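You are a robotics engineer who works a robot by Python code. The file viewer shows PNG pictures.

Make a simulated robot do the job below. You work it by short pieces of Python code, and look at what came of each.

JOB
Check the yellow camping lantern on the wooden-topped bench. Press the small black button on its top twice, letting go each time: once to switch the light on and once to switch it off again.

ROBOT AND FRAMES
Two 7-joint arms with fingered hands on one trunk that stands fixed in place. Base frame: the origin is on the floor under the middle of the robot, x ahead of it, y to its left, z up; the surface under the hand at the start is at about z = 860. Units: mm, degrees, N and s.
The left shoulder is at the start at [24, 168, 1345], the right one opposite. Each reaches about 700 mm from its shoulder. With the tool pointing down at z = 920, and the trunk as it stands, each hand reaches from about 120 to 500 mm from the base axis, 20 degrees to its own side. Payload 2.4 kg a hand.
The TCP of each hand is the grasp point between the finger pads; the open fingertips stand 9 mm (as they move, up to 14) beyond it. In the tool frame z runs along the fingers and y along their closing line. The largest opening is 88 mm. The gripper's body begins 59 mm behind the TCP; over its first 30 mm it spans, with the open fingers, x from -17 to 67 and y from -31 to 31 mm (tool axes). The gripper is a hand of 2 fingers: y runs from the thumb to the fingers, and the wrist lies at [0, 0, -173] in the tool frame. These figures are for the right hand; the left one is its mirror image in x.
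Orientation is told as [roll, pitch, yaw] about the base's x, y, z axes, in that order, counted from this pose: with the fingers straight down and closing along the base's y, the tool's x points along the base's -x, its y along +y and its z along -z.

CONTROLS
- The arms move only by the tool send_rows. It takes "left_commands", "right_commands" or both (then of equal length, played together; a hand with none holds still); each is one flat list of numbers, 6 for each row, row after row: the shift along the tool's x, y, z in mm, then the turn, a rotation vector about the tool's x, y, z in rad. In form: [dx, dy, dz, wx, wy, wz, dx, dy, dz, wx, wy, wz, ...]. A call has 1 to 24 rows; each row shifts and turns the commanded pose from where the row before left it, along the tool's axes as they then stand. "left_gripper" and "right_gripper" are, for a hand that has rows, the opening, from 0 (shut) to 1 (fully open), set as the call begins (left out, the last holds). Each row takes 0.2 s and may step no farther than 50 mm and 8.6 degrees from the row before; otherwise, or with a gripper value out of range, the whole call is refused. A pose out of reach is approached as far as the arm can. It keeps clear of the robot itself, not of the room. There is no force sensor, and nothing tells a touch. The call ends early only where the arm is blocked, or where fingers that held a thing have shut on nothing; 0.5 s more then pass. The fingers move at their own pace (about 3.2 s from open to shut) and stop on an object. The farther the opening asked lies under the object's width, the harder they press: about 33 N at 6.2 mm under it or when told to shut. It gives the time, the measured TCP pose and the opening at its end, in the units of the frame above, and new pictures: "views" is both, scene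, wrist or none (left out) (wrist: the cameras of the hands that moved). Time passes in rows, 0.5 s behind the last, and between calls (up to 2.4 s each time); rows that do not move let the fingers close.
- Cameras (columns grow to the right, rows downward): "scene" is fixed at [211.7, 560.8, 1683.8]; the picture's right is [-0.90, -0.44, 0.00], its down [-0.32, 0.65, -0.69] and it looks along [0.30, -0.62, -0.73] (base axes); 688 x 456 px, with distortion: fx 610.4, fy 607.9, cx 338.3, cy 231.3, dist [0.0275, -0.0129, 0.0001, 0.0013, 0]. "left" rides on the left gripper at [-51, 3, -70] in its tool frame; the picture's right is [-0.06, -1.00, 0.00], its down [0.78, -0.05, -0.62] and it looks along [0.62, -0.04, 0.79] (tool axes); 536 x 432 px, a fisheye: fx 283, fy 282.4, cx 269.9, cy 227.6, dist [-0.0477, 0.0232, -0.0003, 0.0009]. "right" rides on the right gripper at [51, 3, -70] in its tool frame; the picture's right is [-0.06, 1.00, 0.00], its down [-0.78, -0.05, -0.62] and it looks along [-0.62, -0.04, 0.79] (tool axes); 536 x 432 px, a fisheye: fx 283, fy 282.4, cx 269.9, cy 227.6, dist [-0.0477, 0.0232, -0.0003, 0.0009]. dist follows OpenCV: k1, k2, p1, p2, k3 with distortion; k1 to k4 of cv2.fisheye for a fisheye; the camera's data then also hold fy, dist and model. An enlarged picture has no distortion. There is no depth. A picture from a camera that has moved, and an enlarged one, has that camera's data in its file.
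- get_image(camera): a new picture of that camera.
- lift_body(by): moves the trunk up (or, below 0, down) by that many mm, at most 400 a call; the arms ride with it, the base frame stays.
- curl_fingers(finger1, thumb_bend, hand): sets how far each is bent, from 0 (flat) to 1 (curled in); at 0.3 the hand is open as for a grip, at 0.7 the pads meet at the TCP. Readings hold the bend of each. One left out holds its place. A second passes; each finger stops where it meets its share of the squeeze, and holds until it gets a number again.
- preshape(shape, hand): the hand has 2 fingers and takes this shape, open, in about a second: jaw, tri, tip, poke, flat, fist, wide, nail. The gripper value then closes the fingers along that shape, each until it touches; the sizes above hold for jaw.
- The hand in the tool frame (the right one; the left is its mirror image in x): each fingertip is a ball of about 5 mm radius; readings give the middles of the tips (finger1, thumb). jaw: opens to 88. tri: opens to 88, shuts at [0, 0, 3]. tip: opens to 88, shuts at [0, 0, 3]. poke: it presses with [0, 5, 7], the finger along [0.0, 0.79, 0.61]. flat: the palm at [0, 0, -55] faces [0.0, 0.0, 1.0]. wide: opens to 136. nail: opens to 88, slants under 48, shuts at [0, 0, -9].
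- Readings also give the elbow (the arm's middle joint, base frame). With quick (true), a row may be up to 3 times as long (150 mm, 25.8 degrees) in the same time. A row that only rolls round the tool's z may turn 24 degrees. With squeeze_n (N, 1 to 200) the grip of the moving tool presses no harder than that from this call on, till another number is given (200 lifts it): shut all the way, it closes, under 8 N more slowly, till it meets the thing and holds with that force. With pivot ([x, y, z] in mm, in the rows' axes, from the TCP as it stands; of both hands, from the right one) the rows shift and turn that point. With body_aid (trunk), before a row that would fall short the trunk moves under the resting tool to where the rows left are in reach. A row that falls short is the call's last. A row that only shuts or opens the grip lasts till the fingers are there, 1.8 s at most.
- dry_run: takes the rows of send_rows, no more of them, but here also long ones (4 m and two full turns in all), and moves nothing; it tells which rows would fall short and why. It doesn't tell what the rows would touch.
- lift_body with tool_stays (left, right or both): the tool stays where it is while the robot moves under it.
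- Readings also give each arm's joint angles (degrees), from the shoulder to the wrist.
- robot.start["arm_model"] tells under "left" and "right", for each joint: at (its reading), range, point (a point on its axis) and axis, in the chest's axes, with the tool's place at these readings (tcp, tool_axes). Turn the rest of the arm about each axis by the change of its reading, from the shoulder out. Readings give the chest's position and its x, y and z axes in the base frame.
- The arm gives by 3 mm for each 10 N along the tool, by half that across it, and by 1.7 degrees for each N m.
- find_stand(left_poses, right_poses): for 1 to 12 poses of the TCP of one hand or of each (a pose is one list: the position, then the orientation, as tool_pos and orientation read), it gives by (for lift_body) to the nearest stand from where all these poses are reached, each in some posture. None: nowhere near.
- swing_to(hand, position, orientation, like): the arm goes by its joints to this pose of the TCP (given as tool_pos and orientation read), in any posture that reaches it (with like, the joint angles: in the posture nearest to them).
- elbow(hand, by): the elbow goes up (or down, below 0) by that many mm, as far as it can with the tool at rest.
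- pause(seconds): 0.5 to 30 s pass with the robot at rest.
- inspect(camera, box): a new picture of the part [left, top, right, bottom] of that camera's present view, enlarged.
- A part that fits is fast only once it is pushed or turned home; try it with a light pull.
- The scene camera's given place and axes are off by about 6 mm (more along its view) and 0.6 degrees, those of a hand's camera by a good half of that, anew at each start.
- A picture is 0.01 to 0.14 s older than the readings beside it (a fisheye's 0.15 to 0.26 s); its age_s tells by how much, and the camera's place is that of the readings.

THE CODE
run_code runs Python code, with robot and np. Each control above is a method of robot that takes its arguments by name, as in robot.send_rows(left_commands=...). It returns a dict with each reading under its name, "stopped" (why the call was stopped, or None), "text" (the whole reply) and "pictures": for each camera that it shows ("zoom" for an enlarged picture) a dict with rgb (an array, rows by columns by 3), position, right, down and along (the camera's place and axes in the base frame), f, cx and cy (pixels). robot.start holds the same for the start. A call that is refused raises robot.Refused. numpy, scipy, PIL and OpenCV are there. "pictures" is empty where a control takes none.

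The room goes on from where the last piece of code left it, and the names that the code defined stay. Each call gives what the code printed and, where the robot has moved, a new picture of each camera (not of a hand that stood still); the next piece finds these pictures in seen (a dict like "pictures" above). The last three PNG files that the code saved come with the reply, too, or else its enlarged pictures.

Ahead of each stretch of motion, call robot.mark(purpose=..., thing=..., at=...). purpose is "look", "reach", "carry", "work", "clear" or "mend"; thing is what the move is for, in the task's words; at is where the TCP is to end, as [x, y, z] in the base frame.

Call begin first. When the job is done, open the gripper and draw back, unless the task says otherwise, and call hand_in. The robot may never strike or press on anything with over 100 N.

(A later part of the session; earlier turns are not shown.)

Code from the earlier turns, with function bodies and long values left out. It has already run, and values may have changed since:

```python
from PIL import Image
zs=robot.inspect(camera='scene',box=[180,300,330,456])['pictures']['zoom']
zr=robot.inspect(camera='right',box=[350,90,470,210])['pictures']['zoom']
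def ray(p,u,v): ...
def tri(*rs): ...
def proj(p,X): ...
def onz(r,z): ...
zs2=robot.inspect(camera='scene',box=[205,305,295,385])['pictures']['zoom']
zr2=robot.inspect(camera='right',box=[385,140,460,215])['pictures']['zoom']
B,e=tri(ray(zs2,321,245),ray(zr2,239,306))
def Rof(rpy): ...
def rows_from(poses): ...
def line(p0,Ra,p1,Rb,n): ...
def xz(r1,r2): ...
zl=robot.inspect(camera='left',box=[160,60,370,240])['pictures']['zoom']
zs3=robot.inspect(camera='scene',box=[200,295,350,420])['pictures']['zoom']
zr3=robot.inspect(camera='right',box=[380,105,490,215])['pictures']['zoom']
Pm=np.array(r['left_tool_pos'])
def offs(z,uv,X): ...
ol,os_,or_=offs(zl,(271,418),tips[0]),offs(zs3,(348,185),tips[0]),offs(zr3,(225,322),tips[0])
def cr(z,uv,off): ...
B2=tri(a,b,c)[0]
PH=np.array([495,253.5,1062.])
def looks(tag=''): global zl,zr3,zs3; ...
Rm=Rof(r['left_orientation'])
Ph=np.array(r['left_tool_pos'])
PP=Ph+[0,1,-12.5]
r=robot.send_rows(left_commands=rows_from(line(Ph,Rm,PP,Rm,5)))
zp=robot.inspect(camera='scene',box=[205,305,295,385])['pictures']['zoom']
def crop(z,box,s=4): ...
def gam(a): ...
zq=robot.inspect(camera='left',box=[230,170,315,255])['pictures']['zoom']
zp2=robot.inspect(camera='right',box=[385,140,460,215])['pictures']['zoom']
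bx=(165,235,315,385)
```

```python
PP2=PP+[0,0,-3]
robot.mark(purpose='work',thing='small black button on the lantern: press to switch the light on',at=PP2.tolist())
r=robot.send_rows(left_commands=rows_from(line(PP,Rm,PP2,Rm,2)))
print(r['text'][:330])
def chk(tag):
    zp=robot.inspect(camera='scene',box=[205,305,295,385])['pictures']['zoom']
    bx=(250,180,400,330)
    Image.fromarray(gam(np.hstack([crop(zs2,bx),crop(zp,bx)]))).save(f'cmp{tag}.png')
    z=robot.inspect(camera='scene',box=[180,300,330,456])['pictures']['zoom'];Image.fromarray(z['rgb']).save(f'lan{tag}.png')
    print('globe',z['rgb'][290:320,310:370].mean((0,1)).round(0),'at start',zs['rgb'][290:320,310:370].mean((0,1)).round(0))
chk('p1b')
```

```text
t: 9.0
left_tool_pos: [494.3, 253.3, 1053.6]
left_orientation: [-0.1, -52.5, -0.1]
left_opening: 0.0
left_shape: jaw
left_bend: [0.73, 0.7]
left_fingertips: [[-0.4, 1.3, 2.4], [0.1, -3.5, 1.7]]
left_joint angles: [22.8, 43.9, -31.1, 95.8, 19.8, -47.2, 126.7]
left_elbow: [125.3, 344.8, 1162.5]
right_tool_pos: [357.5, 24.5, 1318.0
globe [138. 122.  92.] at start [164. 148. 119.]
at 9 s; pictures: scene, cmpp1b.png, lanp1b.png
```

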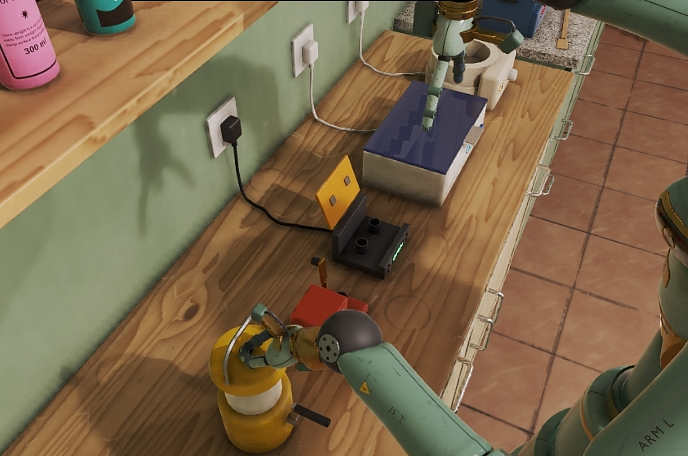

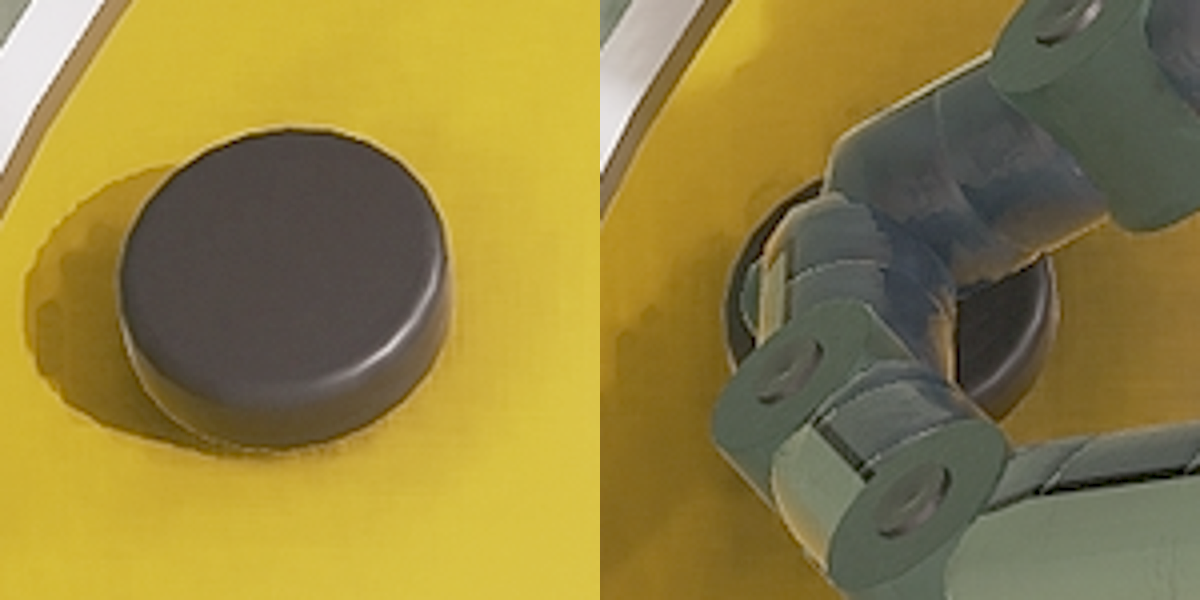

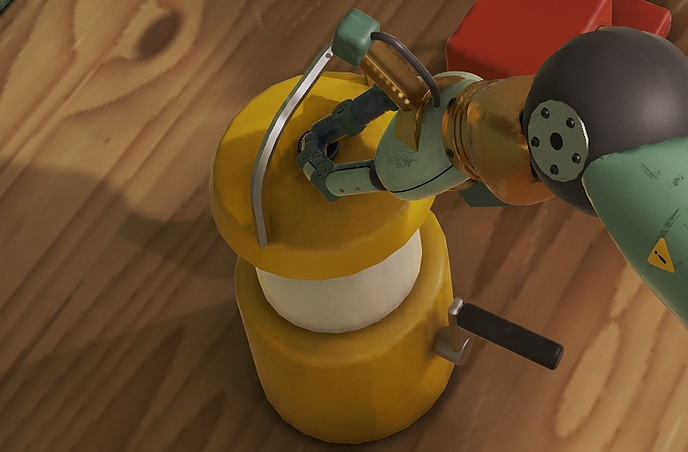

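```python
PU=np.array([PP2[0],PP2[1],1062.])
robot.mark(purpose='work',thing='small black button on the lantern: let go after the first press',at=PU.tolist())
r=robot.send_rows(left_commands=rows_from(line(PP2,Rm,PU,Rm,4)))
print(r['text'][:330])
chk('u1')
```

```text
t: 10.3
left_tool_pos: [495.9, 253.4, 1064.4]
left_orientation: [0.1, -51.8, -0.1]
left_opening: 1.5
left_shape: jaw
left_bend: [0.72, 0.69]
left_fingertips: [[-0.7, 1.8, 3.4], [0.5, -1.9, -1.0]]
left_joint angles: [23.4, 44.5, -30.7, 97.8, 21.0, -49.9, 126.4]
left_elbow: [120.5, 345.9, 1168.6]
right_tool_pos: [356.4, 26.2, 1317
globe [140. 124.  93.] at start [164. 148. 119.]
at 10 s; pictures: scene, left, cmpu1.png, lanu1.png
```

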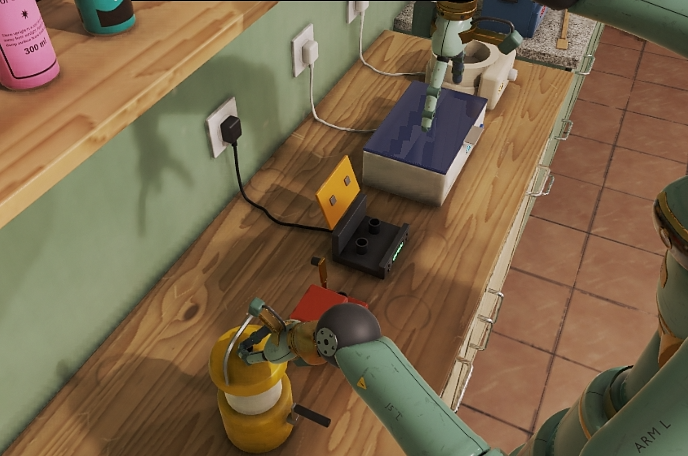

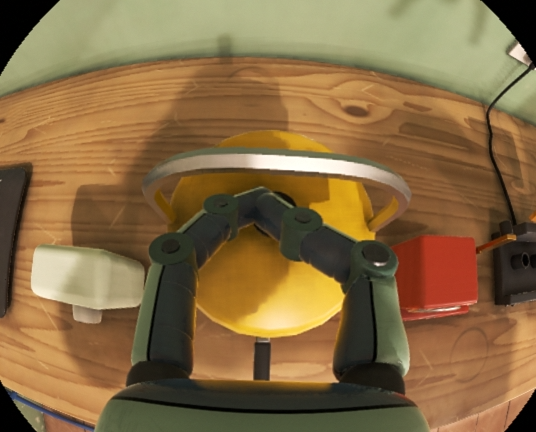

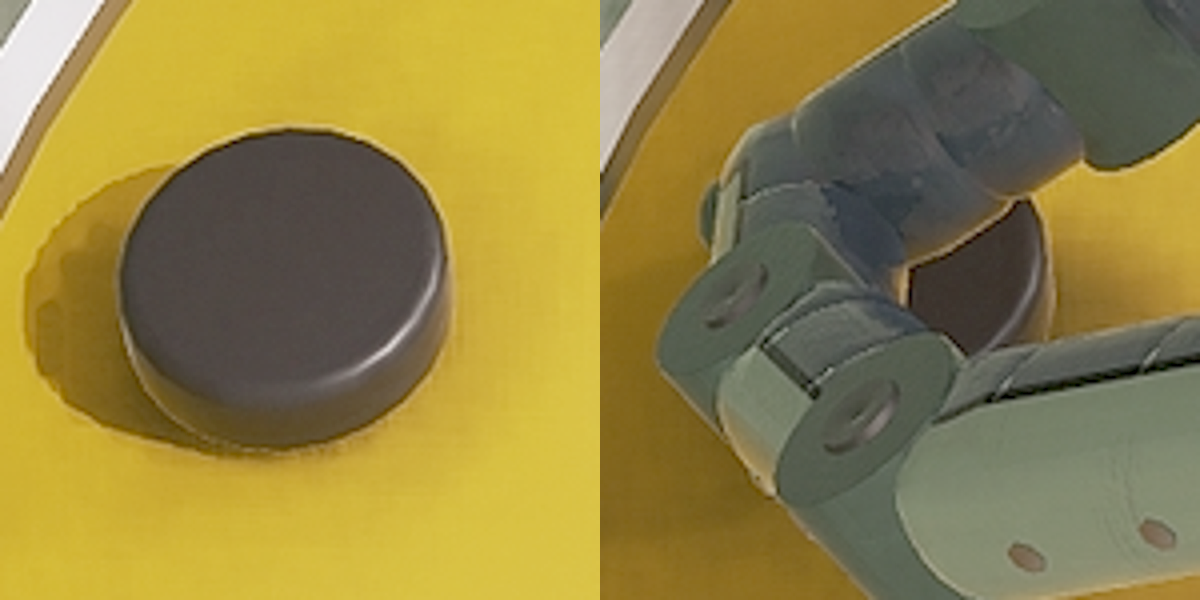

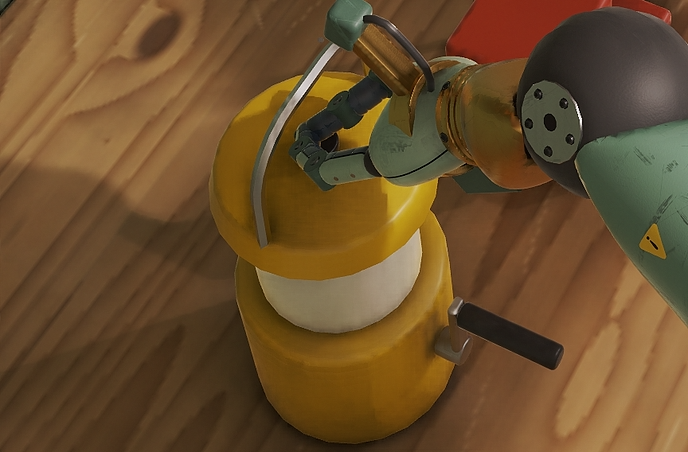

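```python
looks('u1')
ims={t:(np.array(Image.open(f'zs{t}.png')).astype(float),np.array(Image.open(f'zr{t}.png')).astype(float)) for t in ('h','p1','u1')}
for t,(s,rr) in ims.items():
    print(t,'scene globe',s[375:410,230:310].mean((0,1)).round(1),'wood',s[50:100,20:80].mean((0,1)).round(1),'base',s[400:440,150:175].mean((0,1)).round(1),'| right globe',rr[180:210,95:135].mean((0,1)).round(1),'wood',rr[30:100,230:310].mean((0,1)).round(1))
Image.fromarray(np.hstack([ims['h'][1],ims['u1'][1]]).astype(np.uint8)).save('c_r.png')
Image.fromarray(np.hstack([ims['h'][0],ims['u1'][0]]).astype(np.uint8)).save('c_s.png')
z=robot.inspect(camera='right',box=[350,120,395,165])['pictures']['zoom'];Image.fromarray(z['rgb']).save('dial.png')
```

```text
h scene globe [141.9 125.6  96.2] wood [116.4  81.9  50.4] base [102.2  70.5  15.3] | right globe [200.4 181.4 155. ] wood [107.2  73.5  43.4]
p1 scene globe [140.  123.9  94.1] wood [117.1  82.6  50.7] base [102.7  70.7  15.3] | right globe [190.9 172.6 147.3] wood [102.8  70.1  41.2]
u1 scene globe [141.8 125.7  96.2] wood [116.4  82.   50.4] base [102.1  70.3  15.2] | right globe [191.8 173.6 148.3] wood [102.4  70.   41.1]
at 10 s; pictures: c_r.png, c_s.png, dial.png
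```

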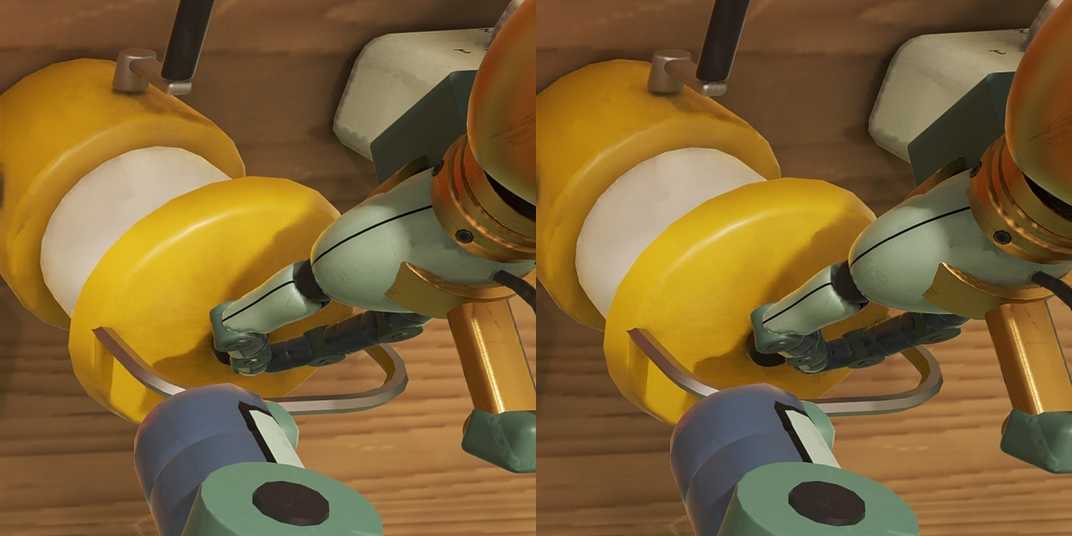

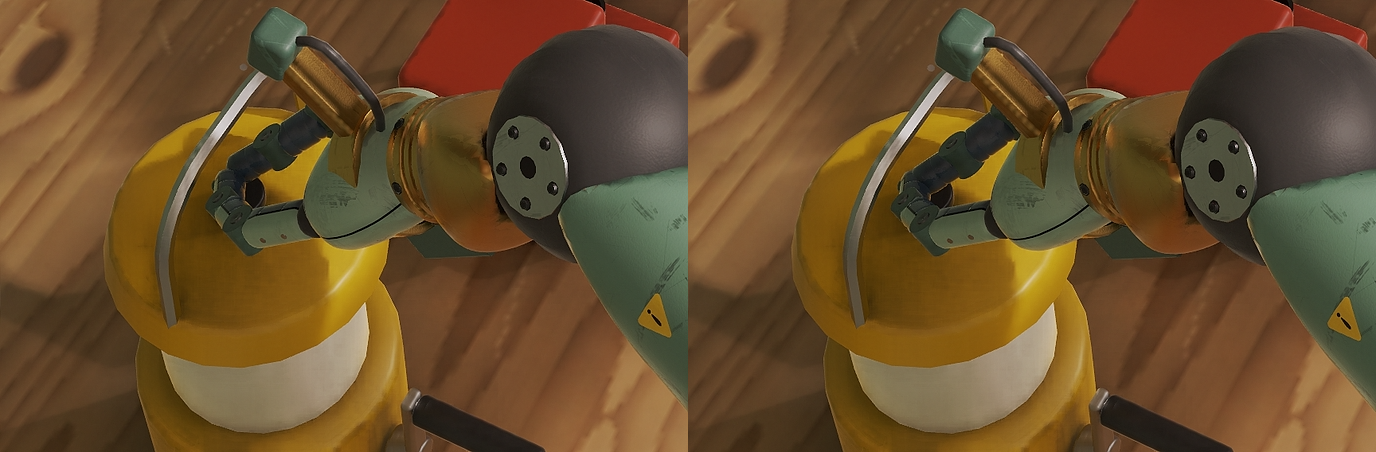

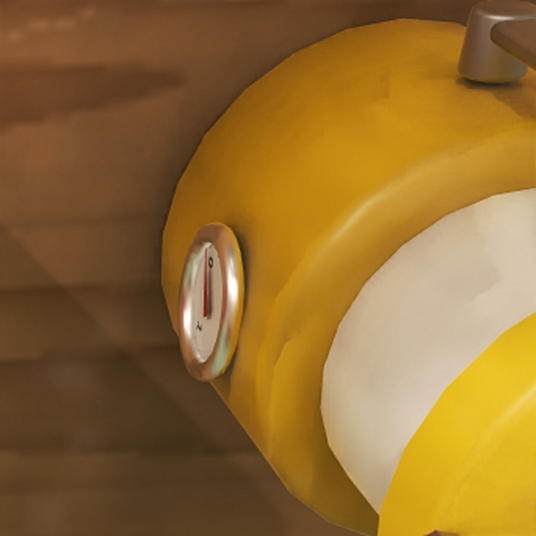

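```python
z=robot.inspect(camera='right',box=[358,135,378,155])['pictures']['zoom'];print(z['f'],z['rgb'].shape)
a=Image.fromarray(z['rgb']);a.save('dial2.png')
d=Image.open('dial.png').crop((165,210,255,390)).resize((900,900),Image.LANCZOS).rotate(90)
d0=Image.fromarray(zr['rgb']).crop((45,272,81,344)).resize((900,900),Image.LANCZOS).rotate(90)
Image.fromarray(np.hstack([np.array(d0),np.array(d)])).resize((1400,700)).save('dial3.png')
```

```text
1999.5 (536, 536, 3)
at 10 s; pictures: dial2.png, dial3.png
```

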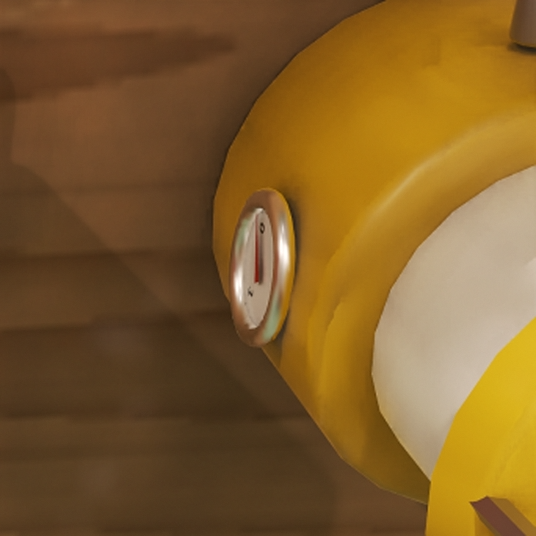

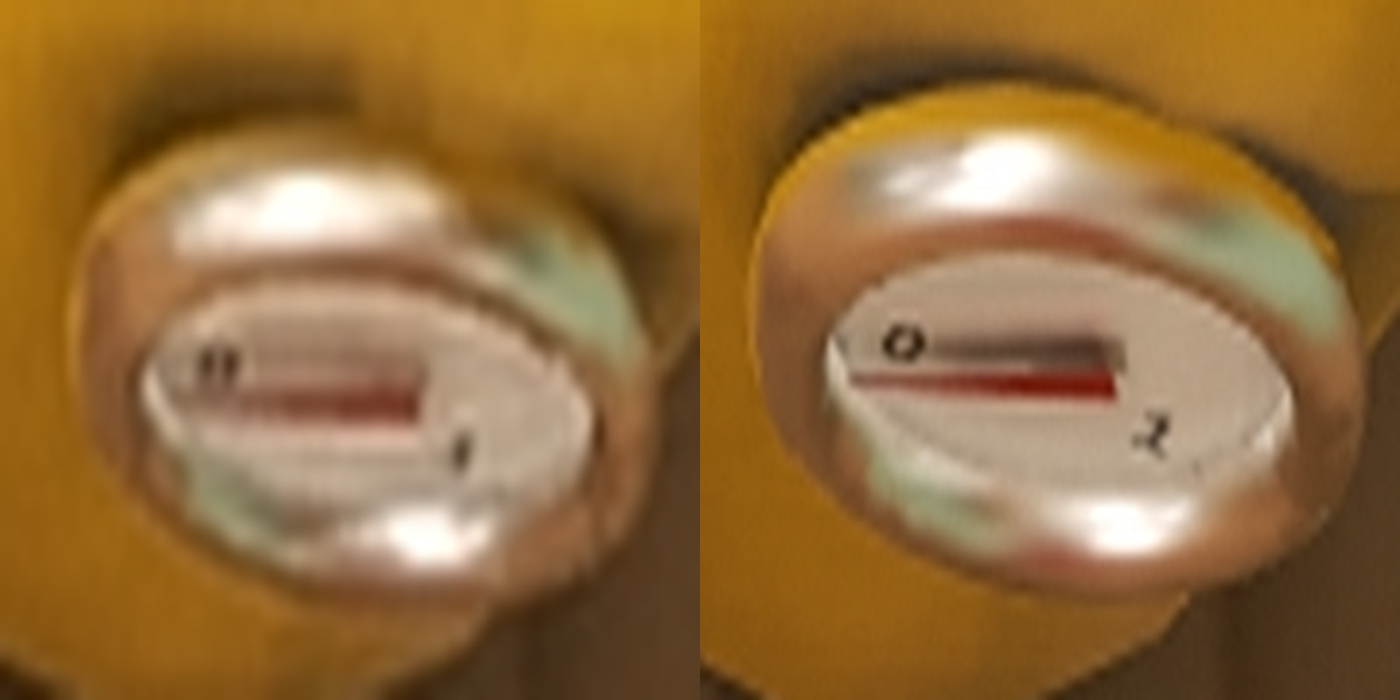

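```python
from scipy.ndimage import map_coordinates, gaussian_filter
def G(f,half): 
    a=np.array(Image.open(f).convert('RGB')).astype(float)[:,:,2];return gaussian_filter(a[:,600*half:600*half+600],1.5)
imgs={'rest':G('cmp.png',0),'p1':G('cmp.png',1),'p1b':G('cmpp1b.png',1),'u1':G('cmpu1.png',1)}
dv=np.array([0.524,2.555])*4
for p in [(395,342),(405,328),(415,312),(422,297)]:
    out={}
    for k,a in imgs.items():
        t=np.arange(-1,3.6,0.02);v=map_coordinates(a,[p[1]+dv[1]*t,p[0]+dv[0]*t],order=1)
        w=np.clip(v-(v.max()*0.7+v.min()*0.3),0,None);out[k]=round(float((w*t).sum()/w.sum()),2)
    print(p,out)
```

```text
(395, 342) {'rest': -0.1, 'p1': 2.84, 'p1b': 2.85, 'u1': 1.25}
(405, 328) {'rest': 0.13, 'p1': 3.09, 'p1b': 3.09, 'u1': 2.17}
(415, 312) {'rest': 0.39, 'p1': 3.21, 'p1b': 3.26, 'u1': 3.5}
(422, 297) {'rest': 0.54, 'p1': 2.06, 'p1b': 3.35, 'u1': 0.55}
at 10 s; pictures: none, as the robot has not moved
```

```python
PP3=np.array([PU[0],PU[1],1048.5])
robot.mark(purpose='work',thing='small black button on the lantern: press to switch the light off',at=PP3.tolist())
r=robot.send_rows(left_commands=rows_from(line(PU,Rm,PP3,Rm,5)))
print(r['text'][:330])
chk('p2')
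a=G('cmpp2.png',1)
for p in [(395,342),(405,328),(415,312)]:
    t=np.arange(-1,3.6,0.02);v=map_coordinates(a,[p[1]+dv[1]*t,p[0]+dv[0]*t],order=1)
    w=np.clip(v-(v.max()*0.7+v.min()*0.3),0,None);print(round(float((w*t).sum()/w.sum()),2))
```

```text
t: 11.5
left_tool_pos: [496.4, 252.6, 1052.3]
left_orientation: [0.1, -52.3, -0.1]
left_opening: 2.6
left_shape: jaw
left_bend: [0.72, 0.66]
left_fingertips: [[-0.3, 1.6, 3.0], [0.2, -6.2, -0.2]]
left_joint angles: [22.6, 43.6, -30.7, 96.1, 19.6, -47.9, 126.4]
left_elbow: [122.0, 345.6, 1164.6]
right_tool_pos: [356.3, 25.0, 1317
globe [138. 122.  92.] at start [164. 148. 119.]
2.86
3.11
3.28
at 12 s; pictures: scene, left, cmpp2.png, lanp2.png
```

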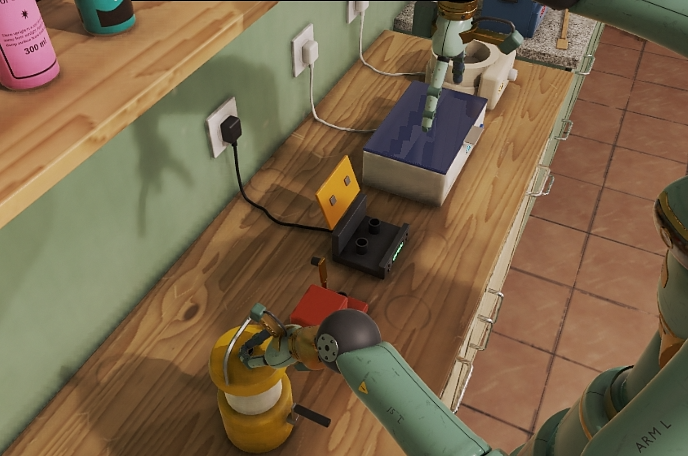

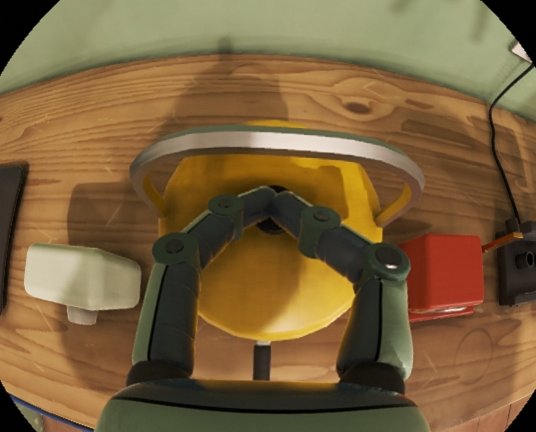

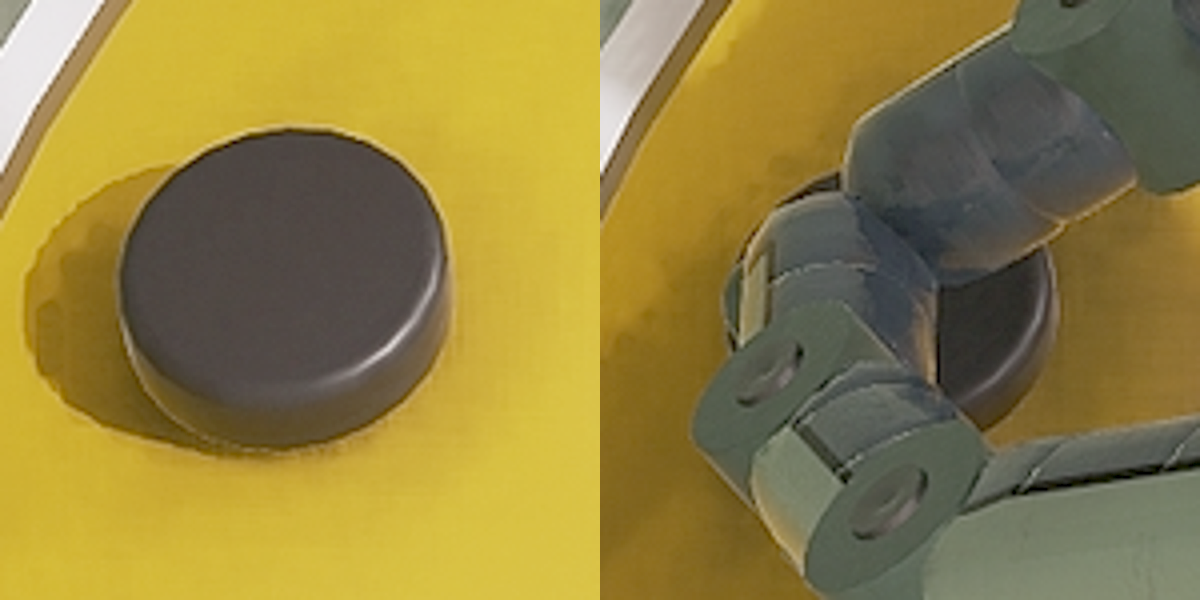

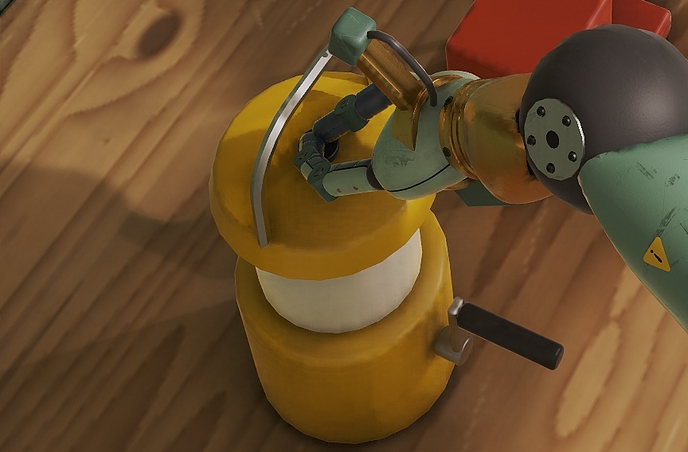

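```python
pts=[PP3]+[np.array([x,PP3[1],z]) for x,z in [(495.7,1052),(495.5,1058),(492,1064),(482,1070),(468,1078),(452,1087),(442,1093)]]
robot.mark(purpose='clear',thing='small black button on the lantern',at=pts[-1].tolist())
r=robot.send_rows(left_commands=rows_from([(p,Rm) for p in pts]))
print(r['text'][:330])
chk('u2')
```

```text
t: 13.4
left_tool_pos: [440.8, 250.4, 1093.5]
left_orientation: [0.1, -51.9, -0.1]
left_opening: 1.0
left_shape: jaw
left_bend: [0.72, 0.67]
left_fingertips: [[0.9, 2.0, 3.4], [0.0, -5.9, 0.4]]
left_joint angles: [13.9, 53.4, -25.5, 115.9, 20.6, -56.6, 134.0]
left_elbow: [86.2, 377.2, 1183.7]
right_tool_pos: [357.5, 24.8, 1318.0
globe [139. 123.  92.] at start [164. 148. 119.]
at 13 s; pictures: scene, left, cmpu2.png, lanu2.png
```

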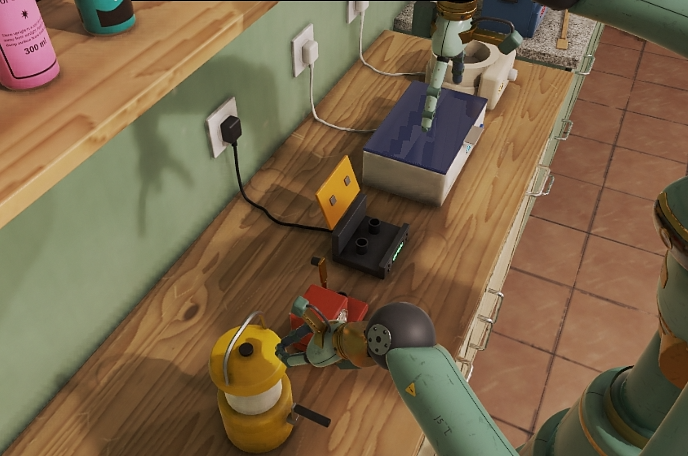

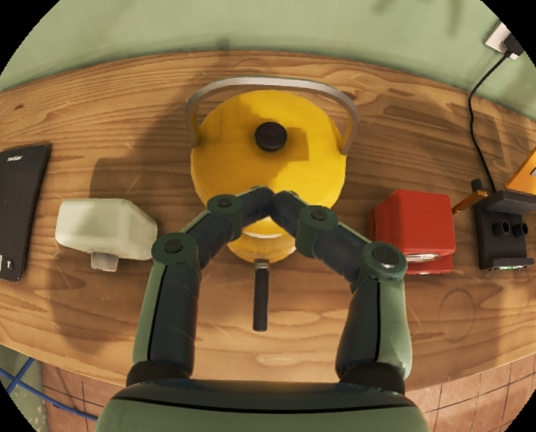

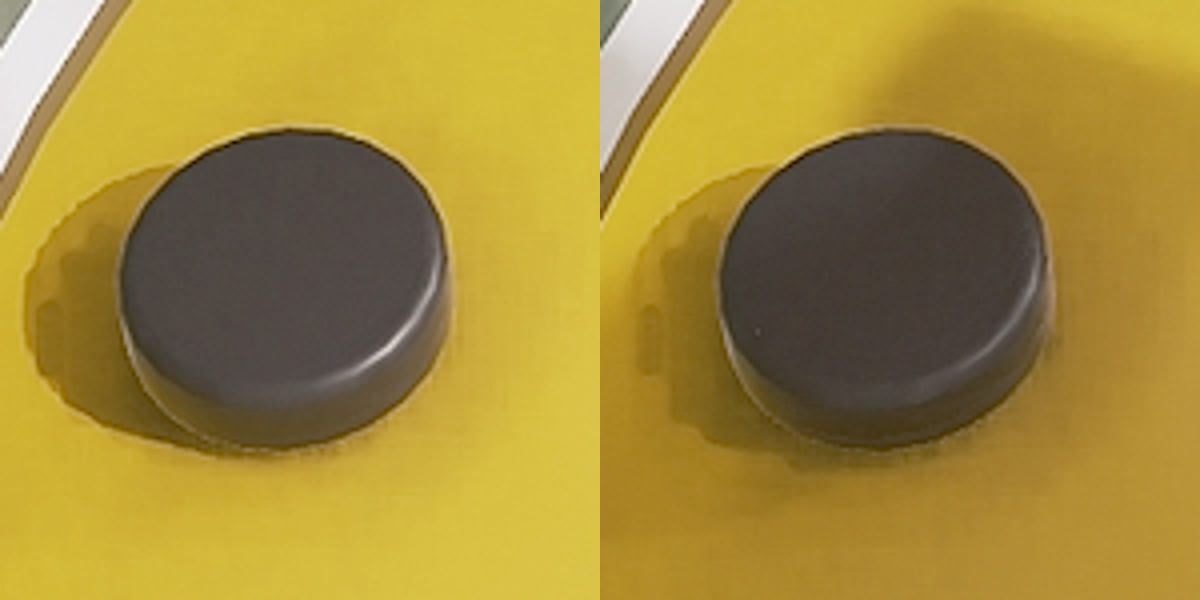

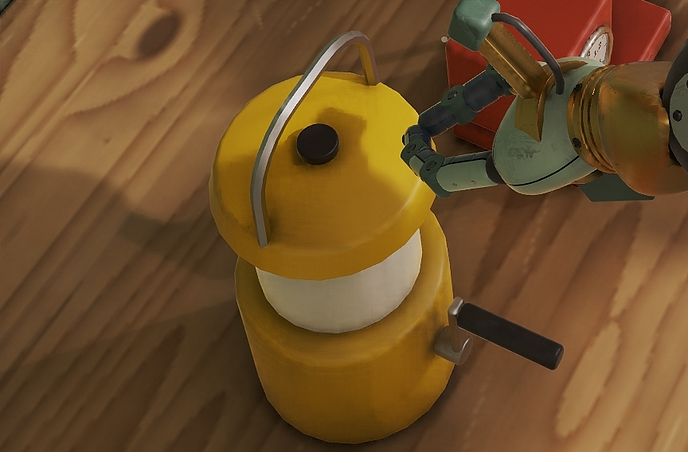

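```python
PE=np.array([370,280,1160.])
rows=rows_from(line(pts[-1],Rm,PE,Rof([0,-25,0]),13))
d=robot.dry_run(left_commands=rows)['text'];print(d)
if d.startswith('every row'):
    robot.mark(purpose='clear',thing='yellow camping lantern',at=PE.tolist())
    r=robot.send_rows(left_commands=rows,left_gripper=1)
    print(r['text'][:330])
    chk('end')
```

```text
every row is in reach
left fingertips at the last pose, as now bent (base frame): [[371.0, 282.0, 1156.0], [369.0, 274.0, 1159.0]]
t: 16.5
left_tool_pos: [368.0, 280.5, 1161.1]
left_orientation: [-0.3, -25.7, 0.0]
left_opening: 87.0
left_shape: jaw
left_bend: [0.31, 0.31]
left_fingertips: [[0.5, 46.4, 5.8], [0.2, -50.2, 2.5]]
left_joint angles: [23.8, 68.9, -18.8, 124.9, 60.5, -85.4, 129.1]
left_elbow: [89.0, 418.3, 1257.7]
right_tool_pos: [357.4, 24.9, 131
globe [147. 131. 101.] at start [164. 148. 119.]
at 16 s; pictures: scene, left, cmpend.png, lanend.png
```

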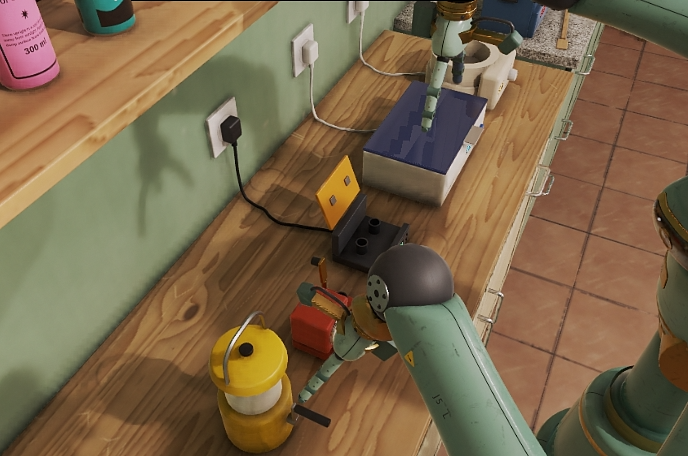

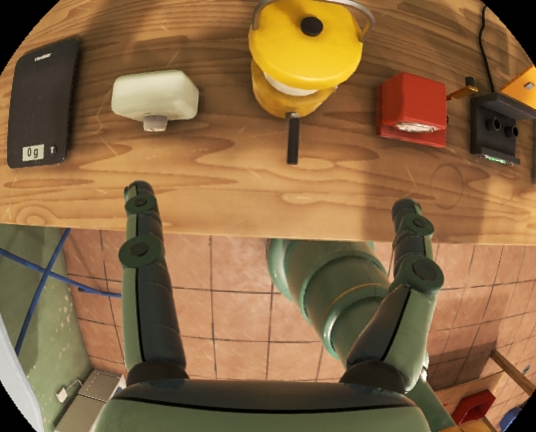

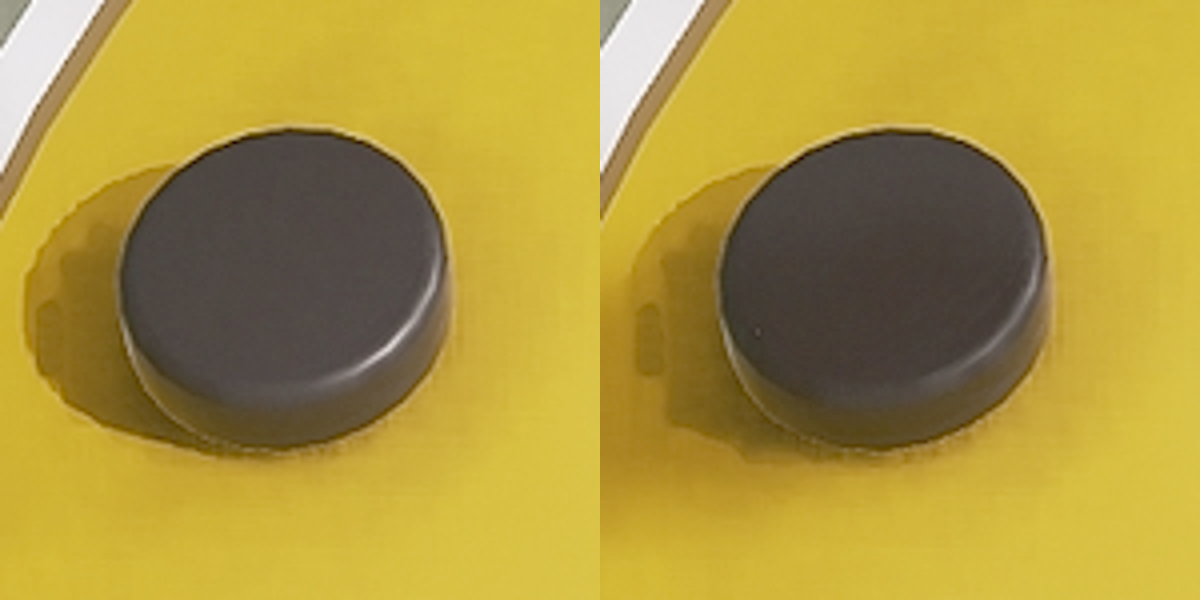

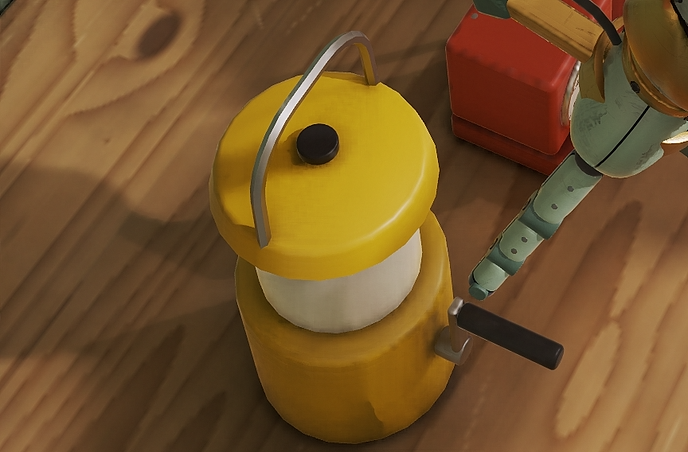

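Request:
hand_in()

```text
Handed in.
```

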